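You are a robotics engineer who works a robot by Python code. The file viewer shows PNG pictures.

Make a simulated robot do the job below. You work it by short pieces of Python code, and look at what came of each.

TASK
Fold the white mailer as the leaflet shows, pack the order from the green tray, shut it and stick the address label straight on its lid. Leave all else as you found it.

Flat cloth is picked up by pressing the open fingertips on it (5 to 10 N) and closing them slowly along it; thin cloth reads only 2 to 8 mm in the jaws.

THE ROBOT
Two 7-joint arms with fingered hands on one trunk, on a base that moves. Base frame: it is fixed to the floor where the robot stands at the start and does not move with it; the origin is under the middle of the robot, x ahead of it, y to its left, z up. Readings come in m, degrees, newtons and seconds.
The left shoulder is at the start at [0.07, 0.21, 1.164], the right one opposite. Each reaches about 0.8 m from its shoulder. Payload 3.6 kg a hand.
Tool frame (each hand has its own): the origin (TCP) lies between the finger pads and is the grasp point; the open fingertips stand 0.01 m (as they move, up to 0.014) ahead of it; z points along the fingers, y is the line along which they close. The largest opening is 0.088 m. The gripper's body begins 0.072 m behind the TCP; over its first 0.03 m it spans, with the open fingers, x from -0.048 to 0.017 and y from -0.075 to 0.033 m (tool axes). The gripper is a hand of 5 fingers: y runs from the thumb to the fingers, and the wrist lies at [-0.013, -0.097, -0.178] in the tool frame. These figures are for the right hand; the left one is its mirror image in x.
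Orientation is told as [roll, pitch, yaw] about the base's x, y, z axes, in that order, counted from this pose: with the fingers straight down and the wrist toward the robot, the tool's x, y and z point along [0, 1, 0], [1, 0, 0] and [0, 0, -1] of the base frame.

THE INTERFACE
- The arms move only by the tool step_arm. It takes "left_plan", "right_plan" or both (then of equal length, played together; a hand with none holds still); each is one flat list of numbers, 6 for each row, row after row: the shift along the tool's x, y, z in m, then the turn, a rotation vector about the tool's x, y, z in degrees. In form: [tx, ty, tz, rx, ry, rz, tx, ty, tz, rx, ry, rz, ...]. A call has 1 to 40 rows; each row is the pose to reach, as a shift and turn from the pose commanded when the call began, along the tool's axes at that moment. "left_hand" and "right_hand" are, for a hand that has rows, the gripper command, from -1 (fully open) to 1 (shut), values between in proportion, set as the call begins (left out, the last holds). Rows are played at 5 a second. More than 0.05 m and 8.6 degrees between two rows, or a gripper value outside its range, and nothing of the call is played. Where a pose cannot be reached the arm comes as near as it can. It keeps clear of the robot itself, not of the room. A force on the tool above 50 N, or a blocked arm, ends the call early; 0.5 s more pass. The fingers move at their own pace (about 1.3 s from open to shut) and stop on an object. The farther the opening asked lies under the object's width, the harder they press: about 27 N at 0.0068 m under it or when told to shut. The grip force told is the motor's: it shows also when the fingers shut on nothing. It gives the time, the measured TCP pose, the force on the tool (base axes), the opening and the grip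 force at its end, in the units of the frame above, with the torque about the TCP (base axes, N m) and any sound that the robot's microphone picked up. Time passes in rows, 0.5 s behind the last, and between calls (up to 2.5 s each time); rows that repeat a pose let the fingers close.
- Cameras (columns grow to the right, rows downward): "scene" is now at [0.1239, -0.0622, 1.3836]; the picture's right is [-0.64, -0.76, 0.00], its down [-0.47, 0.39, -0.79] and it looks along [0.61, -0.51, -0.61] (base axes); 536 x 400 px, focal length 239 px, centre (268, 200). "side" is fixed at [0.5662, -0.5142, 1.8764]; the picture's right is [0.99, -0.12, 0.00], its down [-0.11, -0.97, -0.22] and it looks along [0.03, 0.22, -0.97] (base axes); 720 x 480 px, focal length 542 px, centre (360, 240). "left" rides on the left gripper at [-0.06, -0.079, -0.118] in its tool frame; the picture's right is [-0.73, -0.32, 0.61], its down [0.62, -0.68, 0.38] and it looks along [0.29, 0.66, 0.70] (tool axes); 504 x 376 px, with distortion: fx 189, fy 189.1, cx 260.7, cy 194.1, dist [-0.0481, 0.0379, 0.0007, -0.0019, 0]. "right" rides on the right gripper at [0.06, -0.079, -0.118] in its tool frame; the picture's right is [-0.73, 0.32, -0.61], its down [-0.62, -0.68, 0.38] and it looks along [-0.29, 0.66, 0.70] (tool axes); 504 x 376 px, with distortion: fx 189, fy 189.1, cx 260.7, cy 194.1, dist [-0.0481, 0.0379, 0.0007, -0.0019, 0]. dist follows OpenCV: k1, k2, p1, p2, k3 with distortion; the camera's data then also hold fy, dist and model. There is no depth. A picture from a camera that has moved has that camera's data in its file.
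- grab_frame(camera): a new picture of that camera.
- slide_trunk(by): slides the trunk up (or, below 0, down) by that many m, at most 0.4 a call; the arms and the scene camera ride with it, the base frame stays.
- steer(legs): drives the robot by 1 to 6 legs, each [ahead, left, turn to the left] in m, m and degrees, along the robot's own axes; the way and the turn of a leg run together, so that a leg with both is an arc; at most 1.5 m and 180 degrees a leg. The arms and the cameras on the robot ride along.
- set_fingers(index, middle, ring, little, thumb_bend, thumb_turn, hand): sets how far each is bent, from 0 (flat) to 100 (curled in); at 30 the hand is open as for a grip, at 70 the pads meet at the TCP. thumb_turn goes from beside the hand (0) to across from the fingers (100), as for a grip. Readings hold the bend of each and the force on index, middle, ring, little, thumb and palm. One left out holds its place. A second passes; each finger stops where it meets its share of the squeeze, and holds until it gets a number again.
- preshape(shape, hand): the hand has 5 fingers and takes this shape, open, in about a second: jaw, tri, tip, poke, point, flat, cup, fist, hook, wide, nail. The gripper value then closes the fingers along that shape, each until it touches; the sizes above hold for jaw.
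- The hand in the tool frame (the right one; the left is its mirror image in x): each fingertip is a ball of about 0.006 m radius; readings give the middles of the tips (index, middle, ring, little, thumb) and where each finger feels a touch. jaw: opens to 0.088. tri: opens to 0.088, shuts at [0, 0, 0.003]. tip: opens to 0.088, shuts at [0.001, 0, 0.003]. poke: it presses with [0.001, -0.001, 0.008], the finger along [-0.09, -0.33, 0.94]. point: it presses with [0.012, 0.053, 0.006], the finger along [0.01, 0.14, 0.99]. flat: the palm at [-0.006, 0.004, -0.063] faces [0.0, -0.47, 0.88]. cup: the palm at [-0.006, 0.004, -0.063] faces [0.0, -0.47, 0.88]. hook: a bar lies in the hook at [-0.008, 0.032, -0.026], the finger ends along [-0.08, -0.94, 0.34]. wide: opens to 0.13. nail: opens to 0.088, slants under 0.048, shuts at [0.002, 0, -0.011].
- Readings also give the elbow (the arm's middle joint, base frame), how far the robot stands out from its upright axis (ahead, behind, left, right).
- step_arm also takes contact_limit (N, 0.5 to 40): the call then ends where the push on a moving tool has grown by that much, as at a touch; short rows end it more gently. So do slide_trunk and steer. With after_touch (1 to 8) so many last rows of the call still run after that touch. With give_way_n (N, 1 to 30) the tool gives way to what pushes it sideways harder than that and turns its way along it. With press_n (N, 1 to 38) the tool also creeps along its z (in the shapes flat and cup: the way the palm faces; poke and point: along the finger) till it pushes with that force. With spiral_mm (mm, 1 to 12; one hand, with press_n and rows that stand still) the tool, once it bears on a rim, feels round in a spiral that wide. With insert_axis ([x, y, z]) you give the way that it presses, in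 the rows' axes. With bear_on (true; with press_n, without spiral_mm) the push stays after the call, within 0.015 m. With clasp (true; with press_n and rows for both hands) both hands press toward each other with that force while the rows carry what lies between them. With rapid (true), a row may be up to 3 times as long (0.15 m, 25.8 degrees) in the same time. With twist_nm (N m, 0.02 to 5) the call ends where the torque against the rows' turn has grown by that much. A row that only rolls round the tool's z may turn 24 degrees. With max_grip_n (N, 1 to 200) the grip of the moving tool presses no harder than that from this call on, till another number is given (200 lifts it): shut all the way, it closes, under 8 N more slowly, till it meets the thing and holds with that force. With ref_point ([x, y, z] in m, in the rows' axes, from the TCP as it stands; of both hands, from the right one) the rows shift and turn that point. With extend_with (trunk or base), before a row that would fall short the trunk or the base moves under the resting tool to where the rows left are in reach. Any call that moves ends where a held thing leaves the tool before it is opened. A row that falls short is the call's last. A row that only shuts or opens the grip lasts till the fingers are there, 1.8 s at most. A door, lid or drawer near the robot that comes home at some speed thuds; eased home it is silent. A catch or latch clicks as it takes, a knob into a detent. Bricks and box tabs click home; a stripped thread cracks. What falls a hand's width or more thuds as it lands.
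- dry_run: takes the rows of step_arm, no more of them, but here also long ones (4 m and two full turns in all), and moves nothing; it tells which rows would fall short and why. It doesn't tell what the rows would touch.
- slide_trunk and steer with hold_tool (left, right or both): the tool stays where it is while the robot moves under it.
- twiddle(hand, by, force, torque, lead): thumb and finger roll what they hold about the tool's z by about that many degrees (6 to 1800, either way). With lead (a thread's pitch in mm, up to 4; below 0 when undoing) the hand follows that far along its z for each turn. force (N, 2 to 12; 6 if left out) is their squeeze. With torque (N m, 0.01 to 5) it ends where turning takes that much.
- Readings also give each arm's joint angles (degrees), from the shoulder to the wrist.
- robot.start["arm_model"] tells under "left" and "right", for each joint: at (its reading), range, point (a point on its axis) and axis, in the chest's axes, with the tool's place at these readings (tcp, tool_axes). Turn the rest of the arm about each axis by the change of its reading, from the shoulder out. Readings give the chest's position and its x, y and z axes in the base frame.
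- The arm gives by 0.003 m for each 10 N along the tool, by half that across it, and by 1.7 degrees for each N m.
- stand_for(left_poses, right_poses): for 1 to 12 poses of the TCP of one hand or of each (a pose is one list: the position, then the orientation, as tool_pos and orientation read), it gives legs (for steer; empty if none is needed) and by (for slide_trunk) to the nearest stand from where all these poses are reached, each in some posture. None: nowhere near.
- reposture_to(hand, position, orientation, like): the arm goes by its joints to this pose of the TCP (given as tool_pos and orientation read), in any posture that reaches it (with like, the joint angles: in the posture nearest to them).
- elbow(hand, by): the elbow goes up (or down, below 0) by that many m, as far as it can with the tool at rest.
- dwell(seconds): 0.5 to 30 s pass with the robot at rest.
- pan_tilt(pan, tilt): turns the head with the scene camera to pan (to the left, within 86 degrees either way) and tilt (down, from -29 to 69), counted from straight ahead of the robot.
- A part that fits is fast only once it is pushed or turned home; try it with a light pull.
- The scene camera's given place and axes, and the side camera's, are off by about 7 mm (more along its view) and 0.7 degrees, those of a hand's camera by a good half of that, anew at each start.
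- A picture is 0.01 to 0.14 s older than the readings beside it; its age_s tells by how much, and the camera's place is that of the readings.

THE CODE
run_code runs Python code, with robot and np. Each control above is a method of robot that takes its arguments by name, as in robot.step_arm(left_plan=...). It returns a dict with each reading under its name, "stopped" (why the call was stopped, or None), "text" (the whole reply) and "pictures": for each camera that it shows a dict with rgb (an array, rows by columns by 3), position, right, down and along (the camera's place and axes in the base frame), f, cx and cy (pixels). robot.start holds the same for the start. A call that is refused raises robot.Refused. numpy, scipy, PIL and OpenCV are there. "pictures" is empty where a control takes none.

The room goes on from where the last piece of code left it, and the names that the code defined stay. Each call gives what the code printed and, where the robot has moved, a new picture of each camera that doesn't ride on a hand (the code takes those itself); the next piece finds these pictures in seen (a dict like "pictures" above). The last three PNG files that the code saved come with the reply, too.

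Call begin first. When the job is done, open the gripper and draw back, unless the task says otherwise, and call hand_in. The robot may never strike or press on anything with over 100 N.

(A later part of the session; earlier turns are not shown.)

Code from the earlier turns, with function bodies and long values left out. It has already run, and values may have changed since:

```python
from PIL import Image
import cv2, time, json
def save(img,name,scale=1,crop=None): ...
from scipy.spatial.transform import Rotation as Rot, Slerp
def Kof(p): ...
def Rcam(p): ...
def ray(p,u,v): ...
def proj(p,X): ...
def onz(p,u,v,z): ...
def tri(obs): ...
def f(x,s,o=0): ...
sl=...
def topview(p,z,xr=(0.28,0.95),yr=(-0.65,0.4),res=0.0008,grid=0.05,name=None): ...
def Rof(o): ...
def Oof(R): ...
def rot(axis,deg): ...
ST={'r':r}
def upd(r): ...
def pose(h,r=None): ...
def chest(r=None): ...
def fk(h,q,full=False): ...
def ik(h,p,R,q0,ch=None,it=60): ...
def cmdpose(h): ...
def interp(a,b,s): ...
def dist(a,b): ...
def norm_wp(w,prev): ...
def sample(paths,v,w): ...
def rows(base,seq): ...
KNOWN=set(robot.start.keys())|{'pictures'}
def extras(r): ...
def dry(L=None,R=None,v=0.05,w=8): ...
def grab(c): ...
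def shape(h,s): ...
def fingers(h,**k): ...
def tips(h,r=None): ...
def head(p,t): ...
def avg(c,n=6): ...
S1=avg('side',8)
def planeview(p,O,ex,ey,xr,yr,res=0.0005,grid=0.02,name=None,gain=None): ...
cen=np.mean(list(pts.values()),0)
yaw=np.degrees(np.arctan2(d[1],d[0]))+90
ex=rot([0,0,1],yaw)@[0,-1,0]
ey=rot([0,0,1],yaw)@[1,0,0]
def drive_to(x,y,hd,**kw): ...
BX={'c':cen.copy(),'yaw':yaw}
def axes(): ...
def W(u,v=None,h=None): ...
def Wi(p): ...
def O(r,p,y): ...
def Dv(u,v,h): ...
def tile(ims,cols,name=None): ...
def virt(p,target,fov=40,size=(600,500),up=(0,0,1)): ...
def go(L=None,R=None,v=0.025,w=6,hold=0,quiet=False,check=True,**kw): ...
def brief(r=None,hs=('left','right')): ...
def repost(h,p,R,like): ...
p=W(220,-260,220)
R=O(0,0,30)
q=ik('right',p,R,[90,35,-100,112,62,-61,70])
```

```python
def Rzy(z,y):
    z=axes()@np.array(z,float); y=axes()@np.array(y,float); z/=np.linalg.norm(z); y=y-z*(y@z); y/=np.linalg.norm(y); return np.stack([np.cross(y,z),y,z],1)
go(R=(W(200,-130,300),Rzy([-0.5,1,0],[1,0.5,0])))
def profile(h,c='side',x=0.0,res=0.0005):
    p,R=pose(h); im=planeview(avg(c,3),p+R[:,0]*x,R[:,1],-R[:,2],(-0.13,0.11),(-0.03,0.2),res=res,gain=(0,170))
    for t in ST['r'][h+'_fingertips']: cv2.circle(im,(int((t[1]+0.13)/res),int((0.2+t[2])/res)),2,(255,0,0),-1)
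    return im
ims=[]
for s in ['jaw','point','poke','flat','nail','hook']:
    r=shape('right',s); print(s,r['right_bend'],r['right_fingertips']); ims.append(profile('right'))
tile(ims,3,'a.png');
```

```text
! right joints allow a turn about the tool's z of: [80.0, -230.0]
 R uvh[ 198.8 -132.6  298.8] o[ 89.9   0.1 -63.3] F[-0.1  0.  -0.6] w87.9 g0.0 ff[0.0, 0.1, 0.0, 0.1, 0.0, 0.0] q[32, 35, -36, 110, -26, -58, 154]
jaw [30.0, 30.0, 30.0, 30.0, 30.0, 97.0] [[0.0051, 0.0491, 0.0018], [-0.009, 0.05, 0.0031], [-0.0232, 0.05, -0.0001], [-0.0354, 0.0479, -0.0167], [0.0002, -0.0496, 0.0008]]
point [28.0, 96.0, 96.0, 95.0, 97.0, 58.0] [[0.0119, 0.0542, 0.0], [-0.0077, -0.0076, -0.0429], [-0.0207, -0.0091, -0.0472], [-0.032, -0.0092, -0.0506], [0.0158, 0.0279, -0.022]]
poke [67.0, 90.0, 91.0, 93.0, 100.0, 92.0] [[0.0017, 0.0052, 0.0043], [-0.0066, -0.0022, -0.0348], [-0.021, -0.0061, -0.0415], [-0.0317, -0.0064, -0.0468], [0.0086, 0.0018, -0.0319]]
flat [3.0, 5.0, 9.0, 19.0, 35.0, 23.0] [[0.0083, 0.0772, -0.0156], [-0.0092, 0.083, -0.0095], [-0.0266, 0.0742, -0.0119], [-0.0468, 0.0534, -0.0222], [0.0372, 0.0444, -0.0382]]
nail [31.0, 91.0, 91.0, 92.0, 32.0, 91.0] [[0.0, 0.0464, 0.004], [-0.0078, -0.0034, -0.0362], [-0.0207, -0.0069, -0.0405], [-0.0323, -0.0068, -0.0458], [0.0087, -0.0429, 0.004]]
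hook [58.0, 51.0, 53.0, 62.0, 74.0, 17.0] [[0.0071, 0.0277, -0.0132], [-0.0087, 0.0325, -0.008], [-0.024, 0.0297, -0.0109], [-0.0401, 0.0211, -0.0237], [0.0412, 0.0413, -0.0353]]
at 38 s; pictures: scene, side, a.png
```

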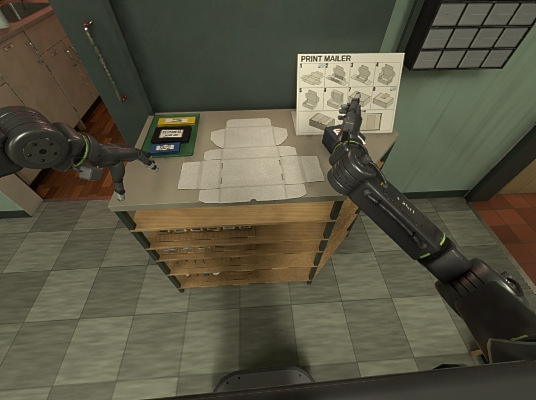

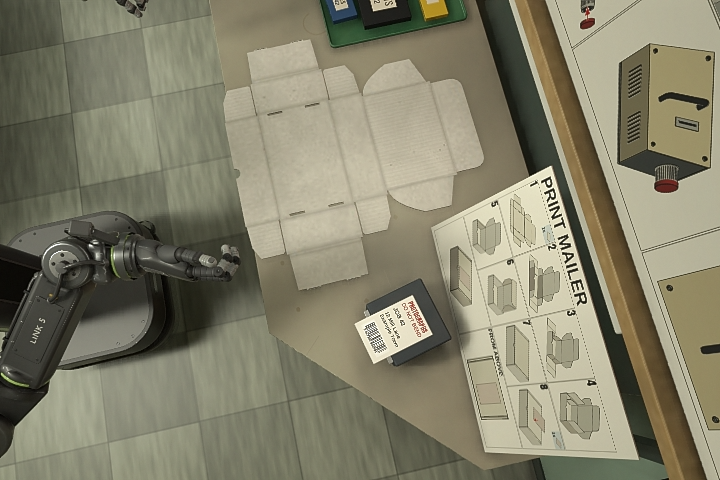

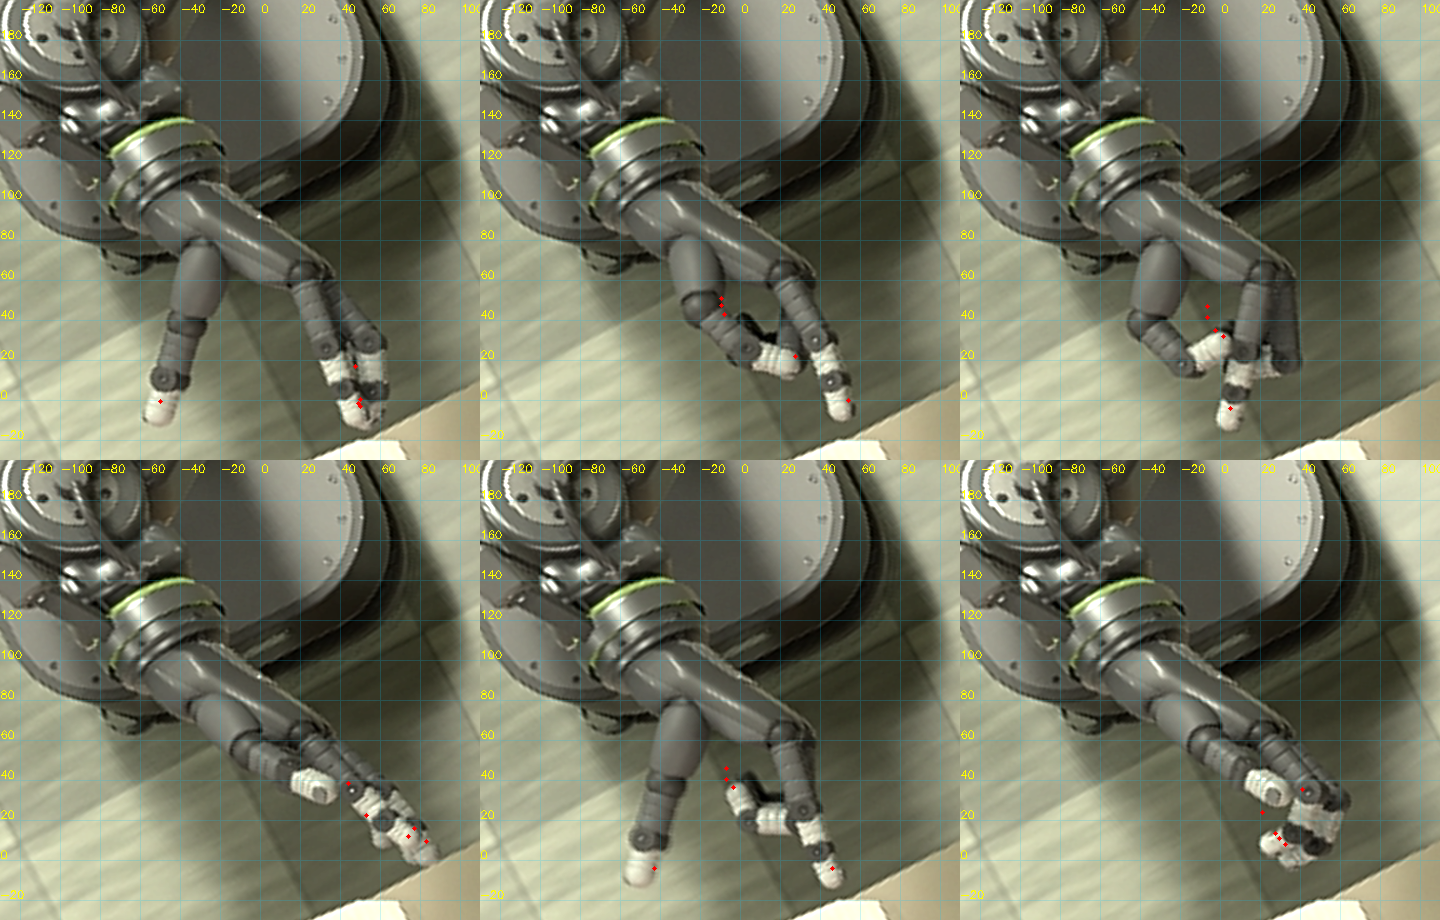

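```python
shape('right','jaw')
FT={}
ims=[]
for b in (0,15,30,45,55,65,70,80,100):
    r=fingers('right',index=b,middle=b,ring=b,little=b,thumb_bend=0,thumb_turn=100); FT[b]=np.array(r['right_fingertips'])*1000
    print(b,r['right_bend'],FT[b].round(0).tolist())
    if b in (0,55,80): ims.append(profile('right'))
for tb,tt in ((15,100),(45,100),(70,100),(85,100),(0,50),(0,0),(100,0)):
    r=fingers('right',index=0,middle=0,ring=0,little=0,thumb_bend=tb,thumb_turn=tt); print(tb,tt,r['right_bend'],np.array(r['right_fingertips'][4])*1000)
    if (tb,tt) in ((70,100),(0,0)): ims.append(profile('right'))
r=fingers('right',index=0,middle=100,ring=100,little=100,thumb_bend=60,thumb_turn=10); print(np.array(r['right_fingertips'])*1000); ims.append(profile('right'))
tile(ims,3,'a.png')
shape('right','jaw')
go(R=(W(220,-260,220),O(0,0,30)))
t=cen-0.58*ey; drive_to(t[0],t[1],7); brief()
```

```text
! left_mean force: [-0.07, 0.32, 0.03]
  ! right_mean force: [-0.29, 0.08, -0.24]
0 [13.0, 1.0, 0.0, 14.0, 4.0, 95.0] [[8.0, 68.0, -8.0], [-9.0, 88.0, -16.0], [-28.0, 80.0, -18.0], [-42.0, 56.0, -22.0], [2.0, -65.0, -5.0]]
  ! left_mean force: [-0.18, -0.06, -0.27]
  ! right_mean force: [-0.22, 0.01, -0.07]
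15 [17.0, 15.0, 15.0, 16.0, 0.0, 99.0] [[7.0, 65.0, -4.0], [-9.0, 71.0, -3.0], [-25.0, 68.0, -8.0], [-40.0, 56.0, -22.0], [2.0, -66.0, -6.0]]
  ! left_mean force: [0.12, 0.16, 0.09]
  ! right_mean force: [-0.13, 0.24, -0.16]
30 [30.0, 29.0, 30.0, 29.0, 0.0, 99.0] [[5.0, 49.0, 3.0], [-9.0, 52.0, 4.0], [-23.0, 51.0, -0.0], [-36.0, 50.0, -17.0], [2.0, -66.0, -6.0]]
  ! left_mean force: [-0.05, -0.11, -0.03]
  ! right_mean force: [-0.05, 0.1, -0.08]
45 [44.0, 45.0, 45.0, 46.0, 0.0, 99.0] [[5.0, 34.0, 3.0], [-10.0, 34.0, 3.0], [-22.0, 34.0, -0.0], [-36.0, 34.0, -10.0], [2.0, -66.0, -6.0]]
  ! left_mean force: [0.16, -0.22, 0.2]
  ! right_mean force: [-0.02, 0.01, -0.03]
55 [55.0, 55.0, 55.0, 43.0, 0.0, 99.0] [[6.0, 22.0, 3.0], [-9.0, 23.0, 3.0], [-23.0, 22.0, 0.0], [-39.0, 36.0, -10.0], [2.0, -66.0, -6.0]]
  ! left_mean force: [-0.04, 0.08, -0.04]
  ! right_mean force: [0.15, 0.03, 0.03]
65 [65.0, 65.0, 65.0, 59.0, 0.0, 99.0] [[5.0, 11.0, 4.0], [-9.0, 11.0, 2.0], [-24.0, 12.0, -0.0], [-38.0, 19.0, -9.0], [2.0, -66.0, -6.0]]
  ! left_mean force: [0.45, -0.14, 0.1]
  ! right_mean force: [-0.16, 0.15, -0.12]
70 [69.0, 70.0, 70.0, 69.0, 0.0, 99.0] [[6.0, 5.0, 4.0], [-9.0, 6.0, 3.0], [-23.0, 7.0, 0.0], [-36.0, 8.0, -10.0], [2.0, -66.0, -6.0]]
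  ! left_mean force: [-0.03, -0.06, -0.07]
  ! right_mean force: [-0.02, 0.16, -0.06]
80 [78.0, 80.0, 80.0, 79.0, 0.0, 99.0] [[4.0, -9.0, -9.0], [-8.0, -7.0, -14.0], [-21.0, -10.0, -16.0], [-31.0, -7.0, -22.0], [2.0, -66.0, -6.0]]
  ! left_mean force: [0.01, 0.0, 0.01]
  ! right_mean force: [0.07, -0.07, -0.31]
100 [90.0, 95.0, 93.0, 94.0, 0.0, 99.0] [[3.0, -15.0, -31.0], [-8.0, -13.0, -40.0], [-19.0, -17.0, -42.0], [-28.0, -15.0, -47.0], [2.0, -66.0, -6.0]]
  ! left_mean force: [0.06, -0.13, 0.07]
  ! right_mean force: [0.16, 0.14, -0.09]
15 100 [60.0, 70.0, 70.0, 72.0, 13.0, 97.0] [  0.2 -60.6  -3. ]
  ! left_mean force: [0.07, 0.01, 0.08]
  ! right_mean force: [0.05, -0.13, -0.1]
45 100 [10.0, 16.0, 14.0, 27.0, 45.0, 99.0] [  0.  -33.8   2.8]
  ! left_mean force: [0.16, 0.04, 0.05]
  ! right_mean force: [0.19, -0.05, 0.04]
70 100 [0.0, 0.0, 0.0, 0.0, 79.0, 97.0] [ 0.  -6.   3.4]
  ! left_mean force: [-0.19, -0.07, -0.06]
  ! right_mean force: [0.13, -0.03, 0.22]
85 100 [0.0, 0.0, 0.0, 0.0, 97.0, 74.0] [10.6 15.1 -9.7]
  ! left_mean force: [0.12, -0.22, -0.03]
  ! right_mean force: [0.14, 0.21, 0.12]
0 50 [0.0, 0.0, 0.0, 0.0, 10.0, 42.0] [ 59.8 -54.9 -23. ]
  ! left_mean force: [-0.15, 0.0, 0.28]
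  ! right_mean force: [0.05, 0.28, 0.01]
0 0 [0.0, 0.0, 0.0, 0.0, 3.0, 12.0] [ 88.3 -43.  -67.1]
  ! left_mean force: [0.11, -0.13, 0.01]
  ! right_mean force: [0.03, -0.36, -0.03]
100 0 [0.0, 0.0, 0.0, 0.0, 99.0, 20.0] [ 37.2  36.2 -44.3]
  ! left_mean force: [-0.04, 0.13, 0.16]
  ! right_mean force: [0.09, 0.11, -0.07]
[[  9.8  81.  -20.2]
 [ -9.1  28.2   8.9]
 [-26.   24.    3.6]
 [-41.9  26.3  -8.3]
 [ 77.4  -1.2 -46. ]]
  ! right joints allow a turn about the tool's z of: [120.0, -90.0]
 R uvh[ 220.  -260.3  219.8] o[ 0.  -0.4 29.9] F[-0.1 -0.7 -0.1] w81.6 g0.1 ff[0.0, 0.0, 0.0, 0.0, 0.1, 0.1] q[80, 65, -80, 114, 73, -57, 22]
None [-0.0759, -0.1698, 7.3] [-0.0739, -0.1711, 1.2708]
 L uvh[-254.6  -66.3  220. ] o[ -0.2  -0.4 -29. ] F[-0.5 -1.  -0.4] w87.8 g0.1 ff[0.0, 0.0, 0.0, 0.0, 0.0, 0.0] q[116, 67, -123, 112, 84, -42, 19]
 R uvh[215.8 -62.  222. ] o[-0.1 -0.6 30.2] F[ 0.4  0.1 -0.4] w81.6 g0.1 ff[0.1, 0.0, 0.0, 0.0, 0.0, 0.1] q[80, 65, -80, 114, 73, -57, 22]
at 69 s; pictures: scene, side, a.png
```

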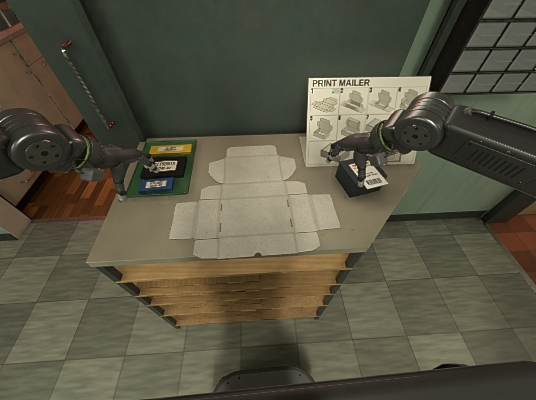

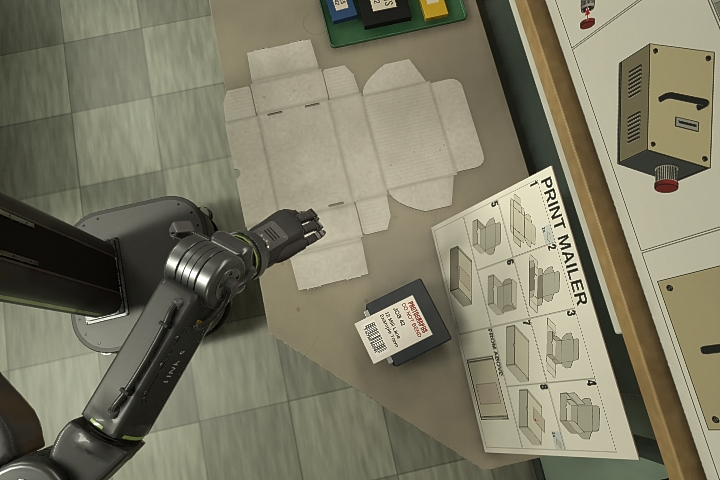

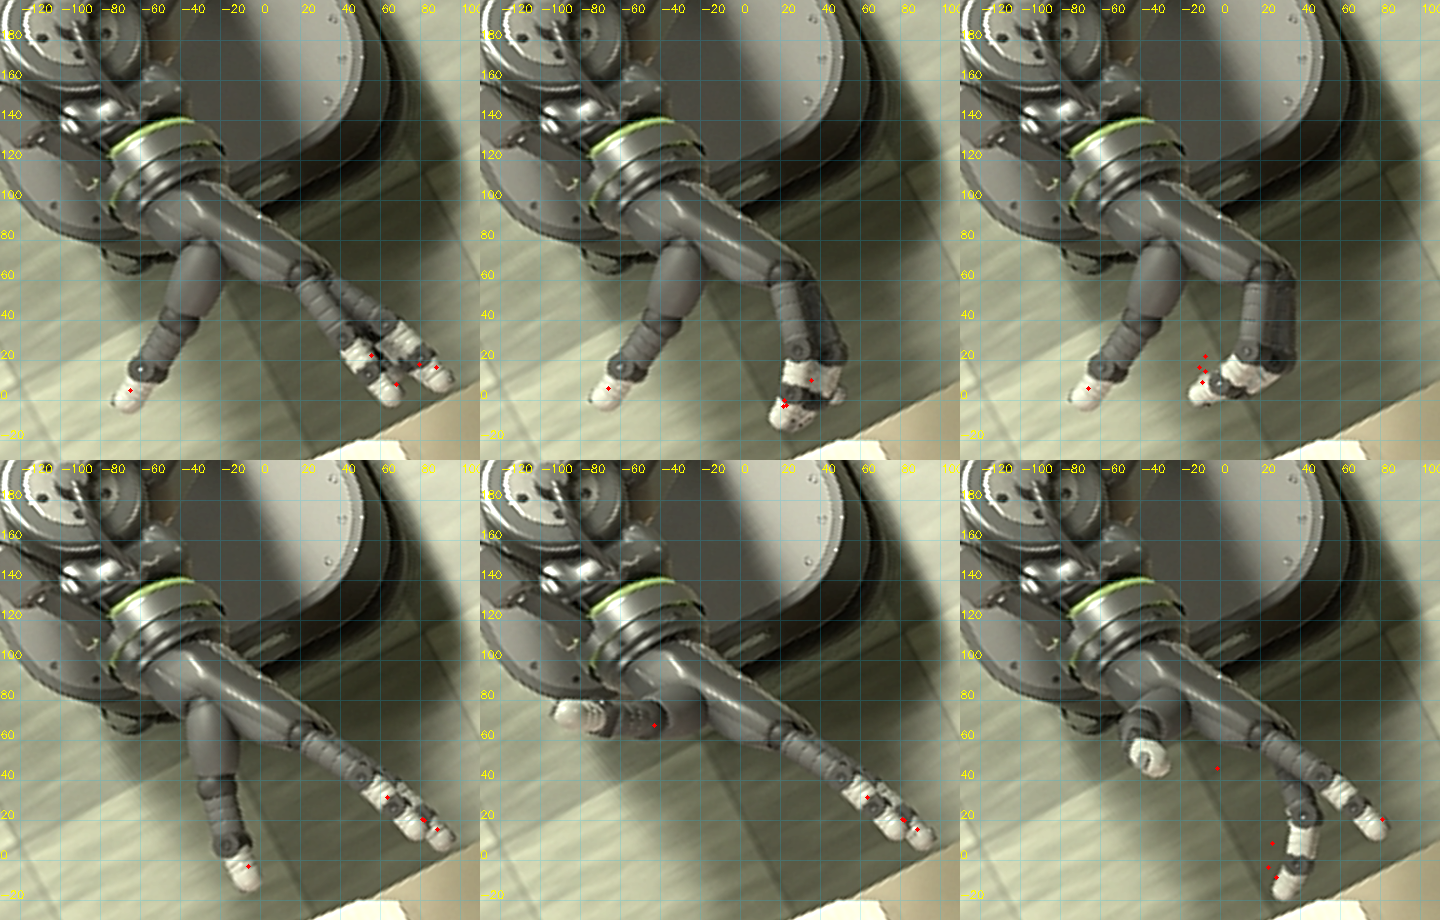

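```python
KNOWN|={'left_mean force','right_mean force'}
def extras(r):
    for l in r['text'].split('\n'):
        k=l.split(':')[0]
        if k not in KNOWN and l.strip() and 'joints allow' not in l: print('  !',l)
def dwell(s): r=upd(robot.dwell(seconds=s)); extras(r); return r
def shot(c,n=3):
    p=avg(c,n); p['cam']=c; return p
CAL=[]
def calshot(c):
    dwell(0.7); CAL.append(shot(c))
head(0,50)
go(R=(W(330,-120,240),O(0,0,30)),quiet=True)
calshot('side'); calshot('scene')
for (p,o) in [((-120,0,160),(0,0,0)),((-100,40,120),(0,0,-50)),((-60,60,200),(0,20,-20)),((-110,-20,110),(0,-20,-20)),((-60,-20,180),(0,0,-80))]:
    try: go(L=(W(p),O(*o)),quiet=True); calshot('left')
    except RuntimeError as e: print(e)
go(L=(W(-330,-120,240),O(0,0,-30)))
calshot('side'); calshot('scene')
for (p,o) in [((120,0,180),(0,0,0)),((100,40,120),(0,0,50)),((60,60,200),(0,20,20)),((110,-20,110),(0,-20,20)),((60,-20,180),(0,0,80))]:
    try: go(R=(W(p),O(*o)),quiet=True); calshot('right')
    except RuntimeError as e: print(e)
go(R=(W(330,-120,240),O(0,0,30)))
head(15,40); calshot('scene'); head(-20,60); calshot('scene'); head(0,50)
tile([p['rgb'] for p in CAL if p['cam'] in('left','right')],4,'a.png');
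```

```text
Traceback (most recent call last):
  File "code15", line 19, in <module>
    go(L=(W(-330,-120,240),O(0,0,-30)))
    ~~^^^^^^^^^^^^^^^^^^^^^^^^^^^^^^^^^
  File "code12", line 12, in go
    if 'every row is in reach' not in d['text']: raise RuntimeError('dry run (%d rows): '%n+d['text'])
                                                 ^^^^^^^^^^^^^^^^^^^^^^^^^^^^^^^^^^^^^^^^^^^^^^^^^^^^^
RuntimeError: dry run (12 rows): left hand would fall short: row 10, 11, 12 (row 10: joint 3, 7 at its end (1 is at the shoulder); short by 0.012 m and 2.0 degrees; another posture of the arm reaches the last pose; with extend_with the robot looks for a place from which the rows are in reach)
left fingertips at the last pose, as now bent (base frame): [[0.387, 0.188, 1.102], [0.394, 0.2, 1.101], [0.399, 0.213, 1.104], [0.402, 0.226, 1.12], [0.298, 0.231, 1.103]]
at 95 s; pictures: scene, side
```

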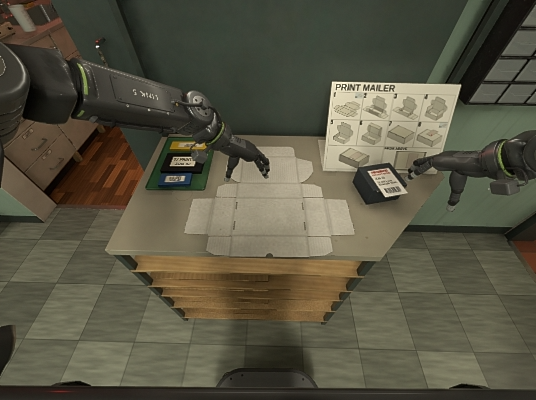

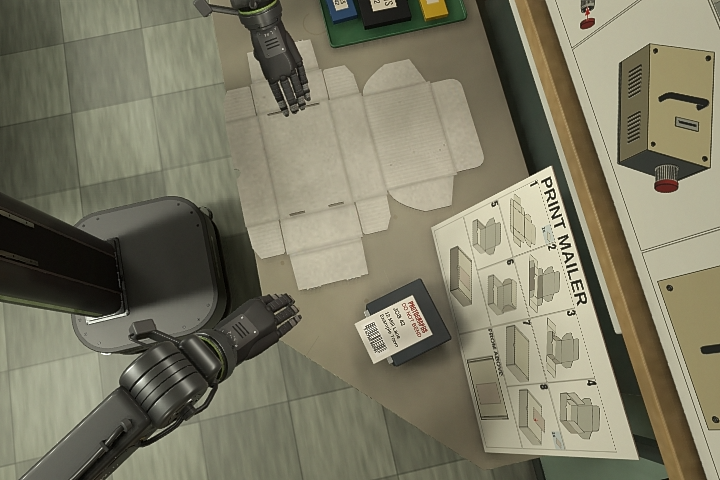

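```python
brief(); print(ST['r']['left_elbow'],ST['r']['chest position'],len(CAL))
for o in [(0,0,-30),(0,0,-60),(0,-20,-50)]:
    dry(L=(W(-300,-60,220),O(*o)))
```

```text
L uvh[-59.  -21.3 180. ] o[ -0.1  -0.3 -80.1] F[-0.   0.7  1. ] w87.8 g0.0 ff[0.0, 0.0, 0.0, 0.0, 0.0, 0.0] q[113, 21, -140, 81, -13, 34, 108]
 R uvh[ 331.7 -120.6  241.8] o[-0.2  0.  30.2] F[1.3 0.5 0.3] w81.6 g0.1 ff[0.0, 0.0, 0.0, 0.1, 0.1, 0.0] q[78, 87, -76, 118, 90, -55, 1]
[0.2324, 0.1716, 1.3694] [-0.0731, -0.1723, 1.2746] 7
dry: left hand would fall short: row 7 (row 7: joint 3, 7 at its end (1 is at the shoulder); short by 0.034 m and 7.0 degrees; another posture of the arm reaches the last pose; with extend_with the robot looks for a place from which the rows are in reach)
left fingertips at the last pose, as now bent (base frame): [[0.451, 0.166, 1.082], [0.457, 0.178, 1.081], [0.462, 0.191, 1.084], [0.466, 0.204, 1.1], [0.361, 0.209, 1.083]]
dry: every row is in reach
left fingertips at the last pose, as now bent (base frame): [[0.433, 0.147, 1.082], [0.445, 0.155, 1.081], [0.456, 0.163, 1.084], [0.465, 0.173, 1.1], [0.377, 0.229, 1.083]]
dry: every row is in reach
left fingertips at the last pose, as now bent (base frame): [[0.438, 0.154, 1.099], [0.449, 0.163, 1.098], [0.457, 0.174, 1.101], [0.461, 0.189, 1.115], [0.373, 0.221, 1.066]]
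at 97 s; pictures: scene, side
```

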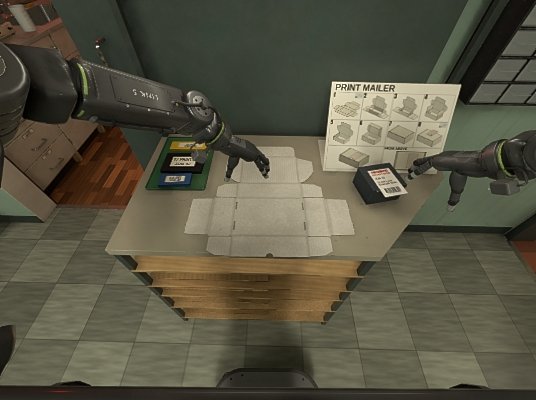

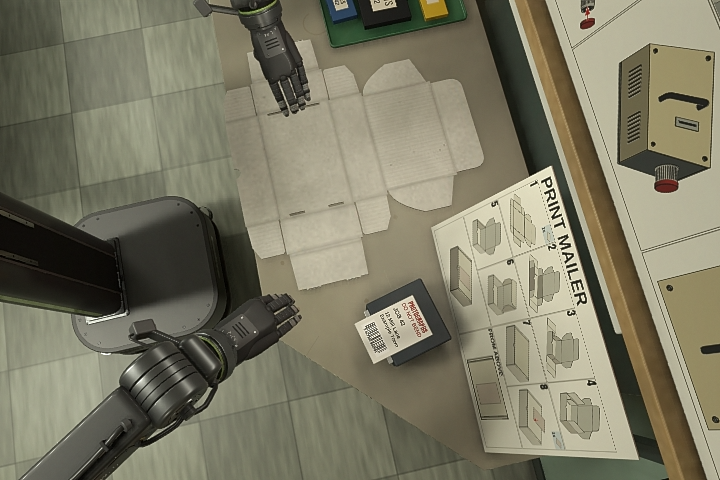

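```python
go(L=(W(-220,-100,260),O(0,0,-70)))
q=ik('left',W(-300,-100,260),O(0,0,-30),[80,65,-80,114,73,-57,22]); print(q[:4])
repost('left',W(-300,-100,260),O(0,0,-30),q[0])
calshot('side'); calshot('scene')
for (p,o) in [((120,0,180),(0,0,0)),((100,40,120),(0,0,45)),((60,60,200),(0,15,20)),((110,-20,110),(0,-20,20)),((60,-20,180),(0,-20,60))]:
    try: go(R=(W(p),O(*o))); calshot('right')
    except RuntimeError as e: print(e)
go(R=(W(330,-120,240),O(0,0,30)))
head(15,40); calshot('scene'); head(-20,60); calshot('scene'); head(0,50)
tile([p['rgb'] for p in CAL if p['cam'] in('left','right')],4,'a.png');
```

```text
L uvh[-217.5  -99.3  262.5] o[  0.1   0.3 -70. ] F[0.8 0.  0.6] w87.8 g0.1 ff[0.0, 0.0, 0.0, 0.0, 0.0, 0.0] q[126, 60, -131, 106, -50, 48, 136]
(array([ 84.2785,  79.1435, -78.5759, 116.0333,  86.823 , -58.9977,   7.7911]), np.float64(1.7042723902861935e-08), np.float64(4.4768541580815915e-06), np.float64(22.00226865810103))
None
 L uvh[-301.5 -101.   259.7] o[ -0.2   0.  -29.7] F[ 0.2 -0.7  0.5] w87.9 g0.1 ff[0.0, 0.0, 0.1, 0.0, 0.0, 0.1] q[86, 80, -81, 116, 87, -58, 8]
 R uvh[119.4  -1.  179.8] o[ 0.1  0.1 -0.3] F[-0.9 -0.4  0.1] w81.6 g0.1 ff[0.0, 0.1, 0.0, 0.1, 0.0, 0.0] q[80, 39, -87, 102, 48, -73, 69]
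 R uvh[ 99.9  39.1 119.5] o[ 0.  -0.2 45.4] F[-0.  -0.2  0.6] w81.6 g0.0 ff[0.0, 0.1, 0.0, 0.1, 0.0, 0.0] q[76, 34, -88, 78, 81, -44, -2]
 R uvh[ 59.8  59.4 199.4] o[-0.1 15.  19.6] F[ 0.4  0.2 -0.8] w81.6 g0.0 ff[0.1, 0.0, 0.0, 0.0, 0.0, 0.0] q[89, 18, -91, 62, 80, -69, 27]
 R uvh[110.8 -20.1 109.1] o[  0.1 -19.7  20.5] F[-0.1  0.  -0.7] w81.6 g0.0 ff[0.0, 0.0, 0.0, 0.1, 0.0, 0.0] q[66, 48, -92, 110, 12, -45, 74]
 R uvh[ 61.7 -19.6 181.5] o[ -0.4 -20.3  60. ] F[-0.8  1.2  0.2] w81.6 g0.1 ff[0.1, 0.1, 0.0, 0.1, 0.0, 0.1] q[114, 33, -142, 99, 59, 10, 43]
Traceback (most recent call last):
  File "code17", line 9, in <module>
    go(R=(W(330,-120,240),O(0,0,30)))
    ~~^^^^^^^^^^^^^^^^^^^^^^^^^^^^^^^
  File "code12", line 12, in go
    if 'every row is in reach' not in d['text']: raise RuntimeError('dry run (%d rows): '%n+d['text'])
                                                 ^^^^^^^^^^^^^^^^^^^^^^^^^^^^^^^^^^^^^^^^^^^^^^^^^^^^^
RuntimeError: dry run (12 rows): right hand would fall short: row 7, 8, 9, 10, 11, 12 (row 7: joint 3, 7 at its end (1 is at the shoulder); short by 0.011 m and 2.0 degrees; another posture of the arm reaches the last pose; with extend_with the robot looks for a place from which the rows are in reach)
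right fingertips at the last pose, as now bent (base frame): [[0.459, -0.412, 1.098], [0.469, -0.422, 1.098], [0.477, -0.433, 1.101], [0.483, -0.445, 1.117], [0.383, -0.474, 1.1]]
at 125 s; pictures: scene, side
```

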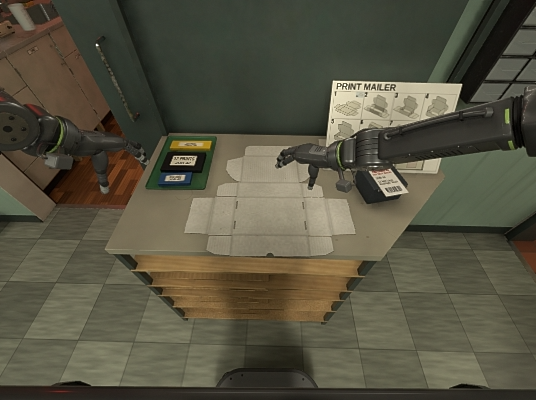

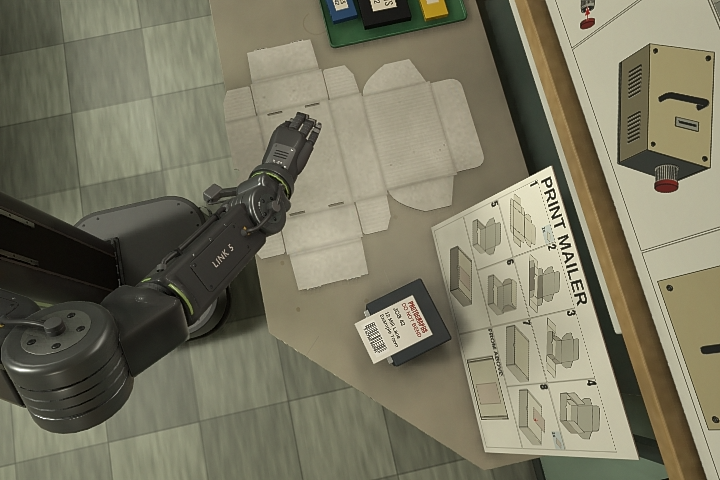

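```python
def elbow(h,by):
    r=upd(robot.elbow(hand=h,by=by)); extras(r); print(r['stopped'],r[h+'_elbow']); brief(r,[h]); return r
print(ST['r']['right_elbow']); elbow('right',-0.2)
dry(R=(W(330,-120,240),O(0,0,30)))
```

```text
[0.2891, -0.4913, 1.3559]
  ! right hand out of reach, approached as far as the arm can: row 1
None [0.2822, -0.5345, 1.2827]
 R uvh[ 59.6 -20.4 183. ] o[ -0.4 -20.3  60.1] F[0.  0.1 0. ] w81.6 g0.1 ff[0.0, 0.0, 0.0, 0.0, 0.0, 0.0] q[94, 44, -114, 99, -69, 13, 156]
dry: right hand would fall short: row 5, 6 (row 5: joint 6, 7 at its end (1 is at the shoulder); short by 0.034 m and 5.0 degrees; another posture of the arm reaches the last pose; with extend_with the robot looks for a place from which the rows are in reach)
right fingertips at the last pose, as now bent (base frame): [[0.459, -0.411, 1.098], [0.469, -0.421, 1.098], [0.477, -0.432, 1.101], [0.482, -0.444, 1.117], [0.383, -0.474, 1.1]]
at 129 s; pictures: scene, side
```

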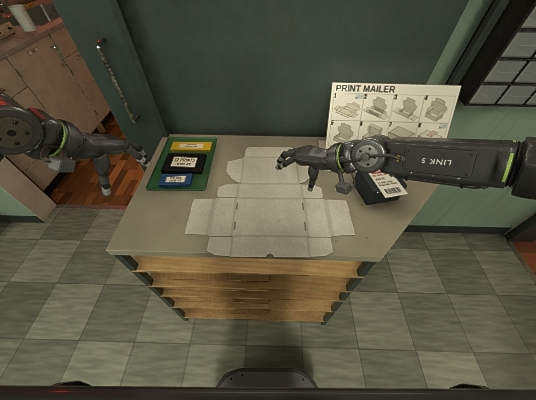

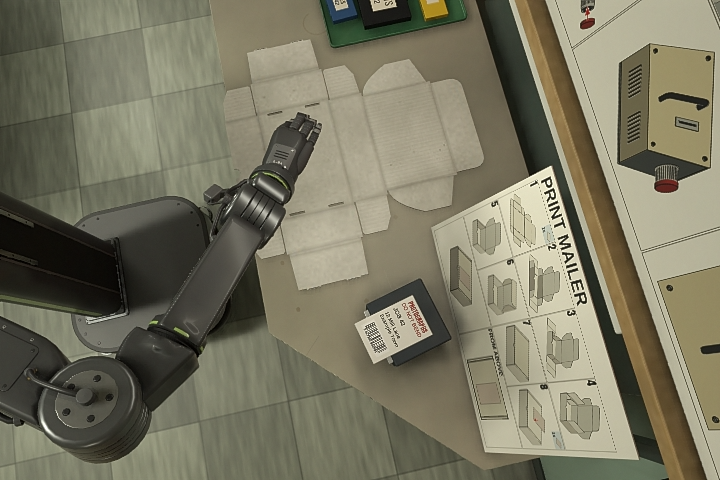

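```python
def unflip(h):
    q=np.array(ST['r'][h+'_joint angles']); 
    if q[5]<=0: return
    q2=q.copy(); q2[5]=-q[5]; q2[4]=(q[4]+360)%360-180; q2[6]=(q[6]+360)%360-180
    q2=ik(h,*pose(h),q2)[0]; print('unflip',q,q2); repost(h,*pose(h),q2)
unflip('right')
go(R=(W(330,-120,240),O(0,0,30)))
head(15,40); calshot('scene'); head(-20,60); calshot('scene'); head(0,50)
tile([cv2.resize(planeview(p,cen,ex,ey,(-0.28,0.28),(-0.16,0.37),res=0.001,grid=0.1),None,fx=0.62,fy=0.62,interpolation=cv2.INTER_AREA) for p in CAL],5,'a.png'); print([p['cam'] for p in CAL])
```

```text
unflip [  94.1   44.  -113.6   98.6  -68.7   12.8  155.5] [ 80.4957  46.4038 -95.1545  98.141   96.5857 -22.5175 -17.8595]
None
 R uvh[ 60.6 -19.4 183.8] o[ -0.2 -20.3  60.1] F[ 0.7  0.4 -0.1] w81.6 g0.1 ff[0.0, 0.0, 0.1, 0.0, 0.0, 0.0] q[79, 47, -92, 99, 95, -25, -16]
 R uvh[ 329.8 -120.   239.6] o[-0.  -0.1 30.1] F[-0.1 -0.3 -0.3] w81.6 g0.1 ff[0.0, 0.0, 0.0, 0.0, 0.1, 0.0] q[88, 87, -88, 118, 90, -54, 1]
['side', 'scene', 'left', 'left', 'left', 'left', 'left', 'side', 'scene', 'right', 'right', 'right', 'right', 'right', 'scene', 'scene']
at 144 s; pictures: scene, side, a.png
```

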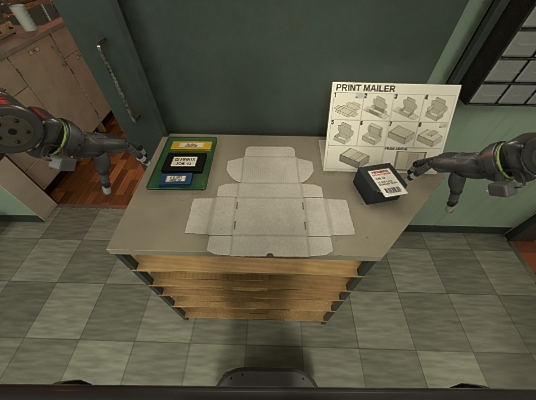

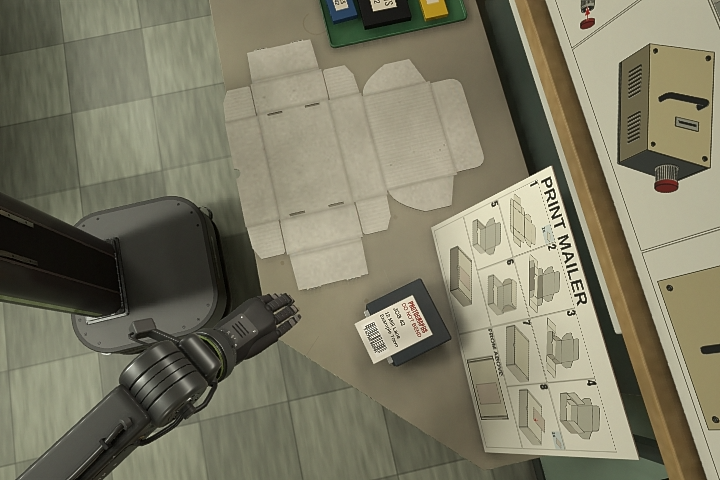

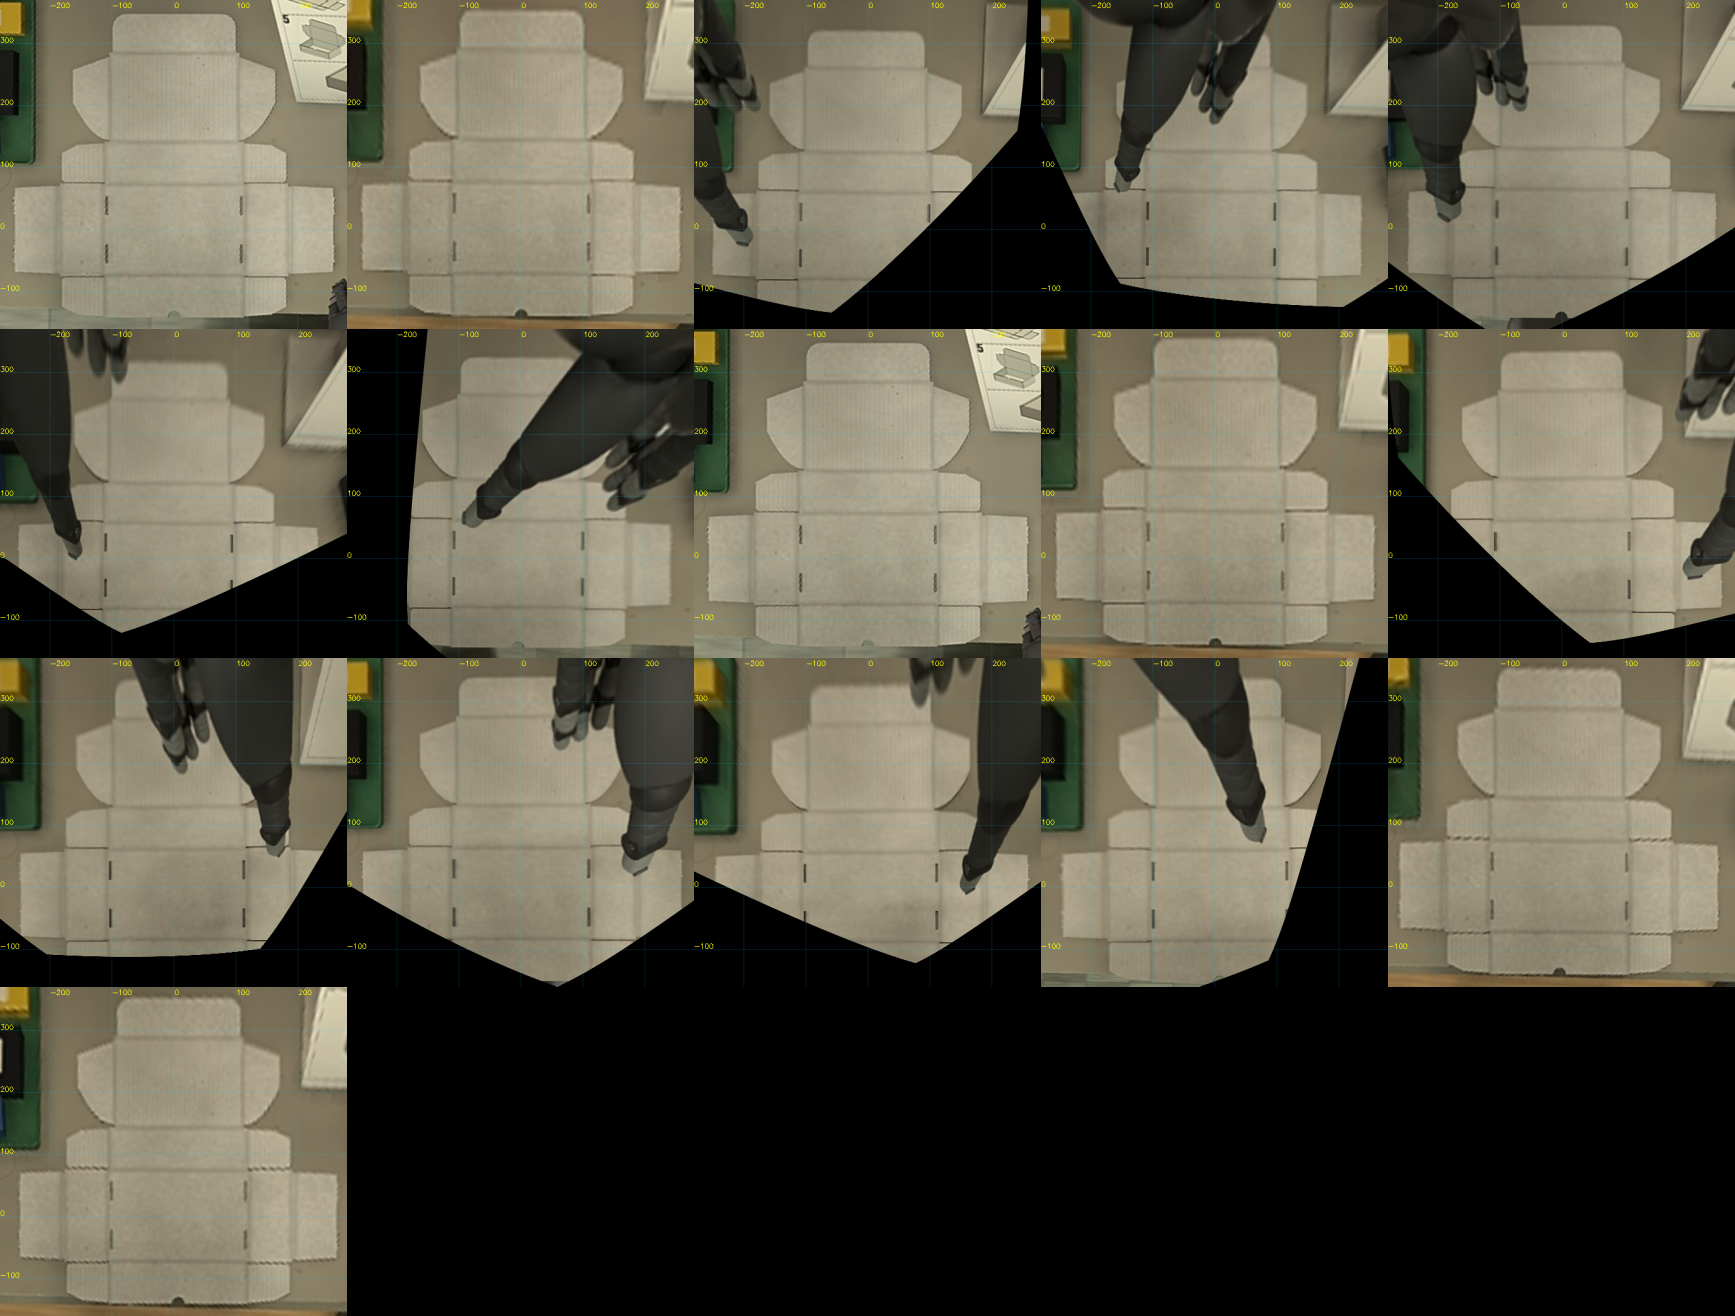

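```python
shape('left','poke'); dwell(0.7)
def touch(h,u,v,R,h0=25,h1=-25,lim=2.5):
    k='L' if h=='left' else 'R'
    go(**{k:(W(u,v,h0),R)},quiet=True); dwell(0.5)
    r=go(**{k:(W(u,v,h1),R)},v=0.002,contact_limit=lim,quiet=True); r=dwell(0.6)
    t=tips(h)[0]; print('tip',Wi(t),t[2],r[h+'_mean force'],r[h+'_finger forces'],r[h+'_fingertips'][0])
    go(**{k:(W(u,v,h0),R)},quiet=True)
    return t
R=O(0,0,-30)
go(L=(W(-310,-50,80),R))
t1=touch('left',-310,-50,R)
t2=touch('left',-40,0,R)
go(L=(W(-100,0,80),R))
```

```text
L uvh[-309.7  -47.6   78.3] o[  0.    0.2 -30.1] F[-0.5  0.3  0.3] w0.0 g0.1 ff[0.0, 0.0, 0.0, 0.0, 0.1, 0.0] q[63, 67, -84, 96, 78, -36, 0]
  ! left_touch: [[-0.0048, 0.0028, 0.0094], -, -, -, -]
  ! stopped in row 18 (left hand): the force on the tool changed by as much as was asked; the commanded pose now lies on the row's line, as far along as the tool got
  STOPPED: stopped in row 18 (left hand): the force on the tool changed by as much as was asked; the commanded pose now lies on the row's line, as far along as the tool got
  ! left_touch: [[-0.0042, 0.0039, 0.0085], -, -, -, -]
tip [-308.3117  -50.7684   -5.601 ] 0.8563989802312509 [0.08, -0.52, 1.25] [2.2, 0.0, 0.1, 0.0, 0.1, 0.0] [-0.0014, 0.0004, 0.0036]
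  ! stopped in row 15 (left hand): the force on the tool changed by as much as was asked; the commanded pose now lies on the row's line, as far along as the tool got
  STOPPED: stopped in row 15 (left hand): the force on the tool changed by as much as was asked; the commanded pose now lies on the row's line, as far along as the tool got
tip [-37.0295  -1.9692  -1.8989] 0.8601010624262801 [0.14, -0.57, -0.29] [0.0, 0.0, 0.0, 0.1, 0.0, 0.1] [-0.0023, -0.0003, 0.0025]
 L uvh[-101.2   -2.2   80.8] o[  0.2  -0.2 -29.8] F[-0.  -0.2  0. ] w0.0 g0.1 ff[0.1, 0.0, 0.0, 0.0, 0.0, 0.0] q[63, 37, -80, 91, 50, -51, 31]
at 171 s; pictures: scene, side
```

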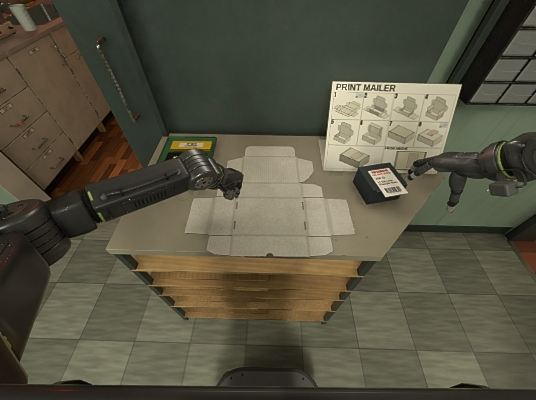

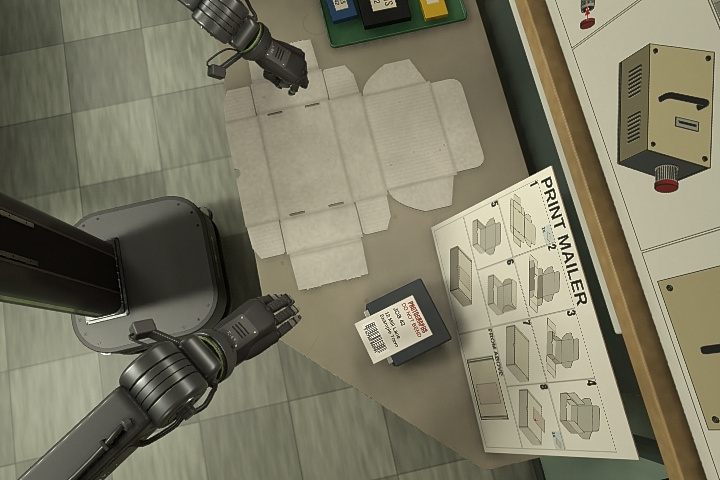

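```python
from scipy.optimize import least_squares
OFF={c:np.zeros(6) for c in ('side','scene','left','right')}
def corr(p,off=None):
    off=OFF[p['cam']] if off is None else off
    raw=p.get('raw',p); q=dict(p); q['raw']=raw
    R=Rcam(raw); q['position']=raw['position']+R@off[:3]; R2=R@Rot.from_rotvec(off[3:]).as_matrix()
    q['right'],q['down'],q['along']=R2.T; return q
S1['cam']='side'
ZB=0.852
c0=onz(S1,*proj(S1,cen)[0],ZB)
feat=[(s*108.5,t*v) for s in(1,-1) for t in(1,-1) for v in (24,54)]+[(s*u,v) for s in(1,-1) for u,v in [(181,76),(181,-76),(113,76),(113,-76),(257,67),(257,-67),(164,257),(103,282),(93,342),(107,142),(181,124),(181,-124)]]+[(0,-133)]
feat=np.array(feat)*1.01
def gr(im):
    g=im.astype(np.float32).mean(2); return cv2.GaussianBlur(g,(0,0),1.2)-cv2.GaussianBlur(g,(0,0),10)
def match(c0,ex,ey,srch):
    obs=[]; res=0.001; xr=(-0.32,0.32); yr=(-0.2,0.41)
    T=gr(planeview(corr(S1),c0,ex,ey,xr,yr,res=res,grid=0))
    for i,p in enumerate(CAL):
        im=planeview(corr(p),c0,ex,ey,xr,yr,res=res,grid=0); I=gr(im)
        for k,(u,v) in enumerate(feat):
            x=int(round(u+320)); y=int(round(410-v)); a=18
            t=T[y-a:y+a+1,x-a:x+a+1]; s=I[y-a-srch:y+a+srch+1,x-a-srch:x+a+srch+1]
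            m=cv2.matchTemplate(s,t,cv2.TM_CCOEFF_NORMED); _,mx,_,(j,l)=cv2.minMaxLoc(m)
            if mx<0.8 or min(j,l)==0 or max(j,l)==2*srch: continue
            dx=j+0.5*(m[l,j-1]-m[l,j+1])/(m[l,j-1]-2*mx+m[l,j+1])-srch; dy=l+0.5*(m[l-1,j]-m[l+1,j])/(m[l-1,j]-2*mx+m[l+1,j])-srch
            X=c0+ex*(x+dx-320)/1000+ey*(410-y-dy)/1000
            obs.append((i,k,proj(corr(p),X)[0]))
    X0=np.array([c0+ex*round(u)/1000+ey*round(v)/1000 for u,v in feat])
    return obs,X0
cams=list(OFF)
def solve(obs,X0):
    by={}
    for i,k,uv in obs: by.setdefault(i,[]).append((k,uv))
    def fun(x):
        X=np.c_[x[25:].reshape(-1,2),np.full(len(X0),x[24])]; out=[]
        for i,l in by.items():
            c=cams.index(CAL[i]['cam']); q=corr(CAL[i],x[c*6:c*6+6])
            out.append((proj(q,X[[k for k,_ in l]])-np.array([uv for _,uv in l])).ravel()/0.5)
        pr=x[:24]/np.array([[.005,.005,.008]+[.008]*3]*2+[[.003]*3+[.005]*3]*2).ravel()
        return np.r_[np.concatenate(out),pr,(x[24]-ZB)/0.0005,(x[25:]-X0[:,:2].ravel())/0.05]
    x=np.r_[np.concatenate([OFF[c] for c in cams]),ZB,X0[:,:2].ravel()]
    s=least_squares(fun,x,loss='soft_l1',x_scale=0.003)
    for j,c in enumerate(cams): OFF[c]=s.x[j*6:j*6+6]; print(c,OFF[c][:3]*1000,np.degrees(OFF[c][3:]))
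    print('z',s.x[24],'n',len(obs),'med px',np.median(np.abs(s.fun[:2*len(obs)]))*0.5,np.percentile(np.abs(s.fun[:2*len(obs)]),90)*0.5)
    return np.c_[s.x[25:].reshape(-1,2),np.full(len(X0),s.x[24])]
for srch in (20,8):
    c0=onz(corr(S1),*proj(S1,cen)[0],ZB)
    obs,X0=match(c0,ex,ey,srch); X=solve(obs,X0)
pts={k:onz(corr(S1),v[0][1],v[0][2],ZB) for k,v in sl.items()}
c1=np.mean(list(pts.values()),0); d=(pts['rf']+pts['rn']-pts['lf']-pts['ln']); yaw1=np.degrees(np.arctan2(d[1],d[0]))+90; print(c1,yaw1)
BX['c']=np.array([c1[0],c1[1],0.850]); BX['yaw']=yaw1
planeview(corr(S1),W(0,0,2),axes()[:,0],axes()[:,1],(-0.28,0.28),(-0.16,0.37),res=0.00045,name='a.png',gain=(90,215));
planeview(corr(CAL[12]),W(0,0,2),axes()[:,0],axes()[:,1],(-0.28,0.28),(-0.16,0.37),res=0.00045,name='b.png',gain=(90,215));
```

```text
side [ 1.5319 -2.8941  1.8132] [-0.3765 -0.385   0.0012]
scene [-6.2887  7.3782 -4.3882] [-0.4442  0.3522 -0.3861]
left [ 5.1456 -0.4064 -4.7452] [ 0.0471 -0.9778 -0.2491]
right [-5.2535  0.746   6.8622] [0.0712 0.377  0.1762]
z 0.8524644098422783 n 378 med px 0.21670205171172086 1.4906389132420301
side [-1.1987  3.0608 -2.4542] [-0.1062 -0.1055 -0.3005]
scene [-0.0519  5.3985 -7.3169] [-0.4765 -0.0218 -0.4812]
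left [-0.5493 -2.9245 -6.9948] [-0.2315 -0.4308 -0.4482]
right [0.4968 2.2072 7.046 ] [ 0.3779 -0.2445  0.1774]
z 0.8532169734357432 n 366 med px 0.10486267180169762 0.47720648183474723
[ 0.497  -0.1024  0.852 ] 7.355538282668093
at 171 s; pictures: a.png, b.png
```

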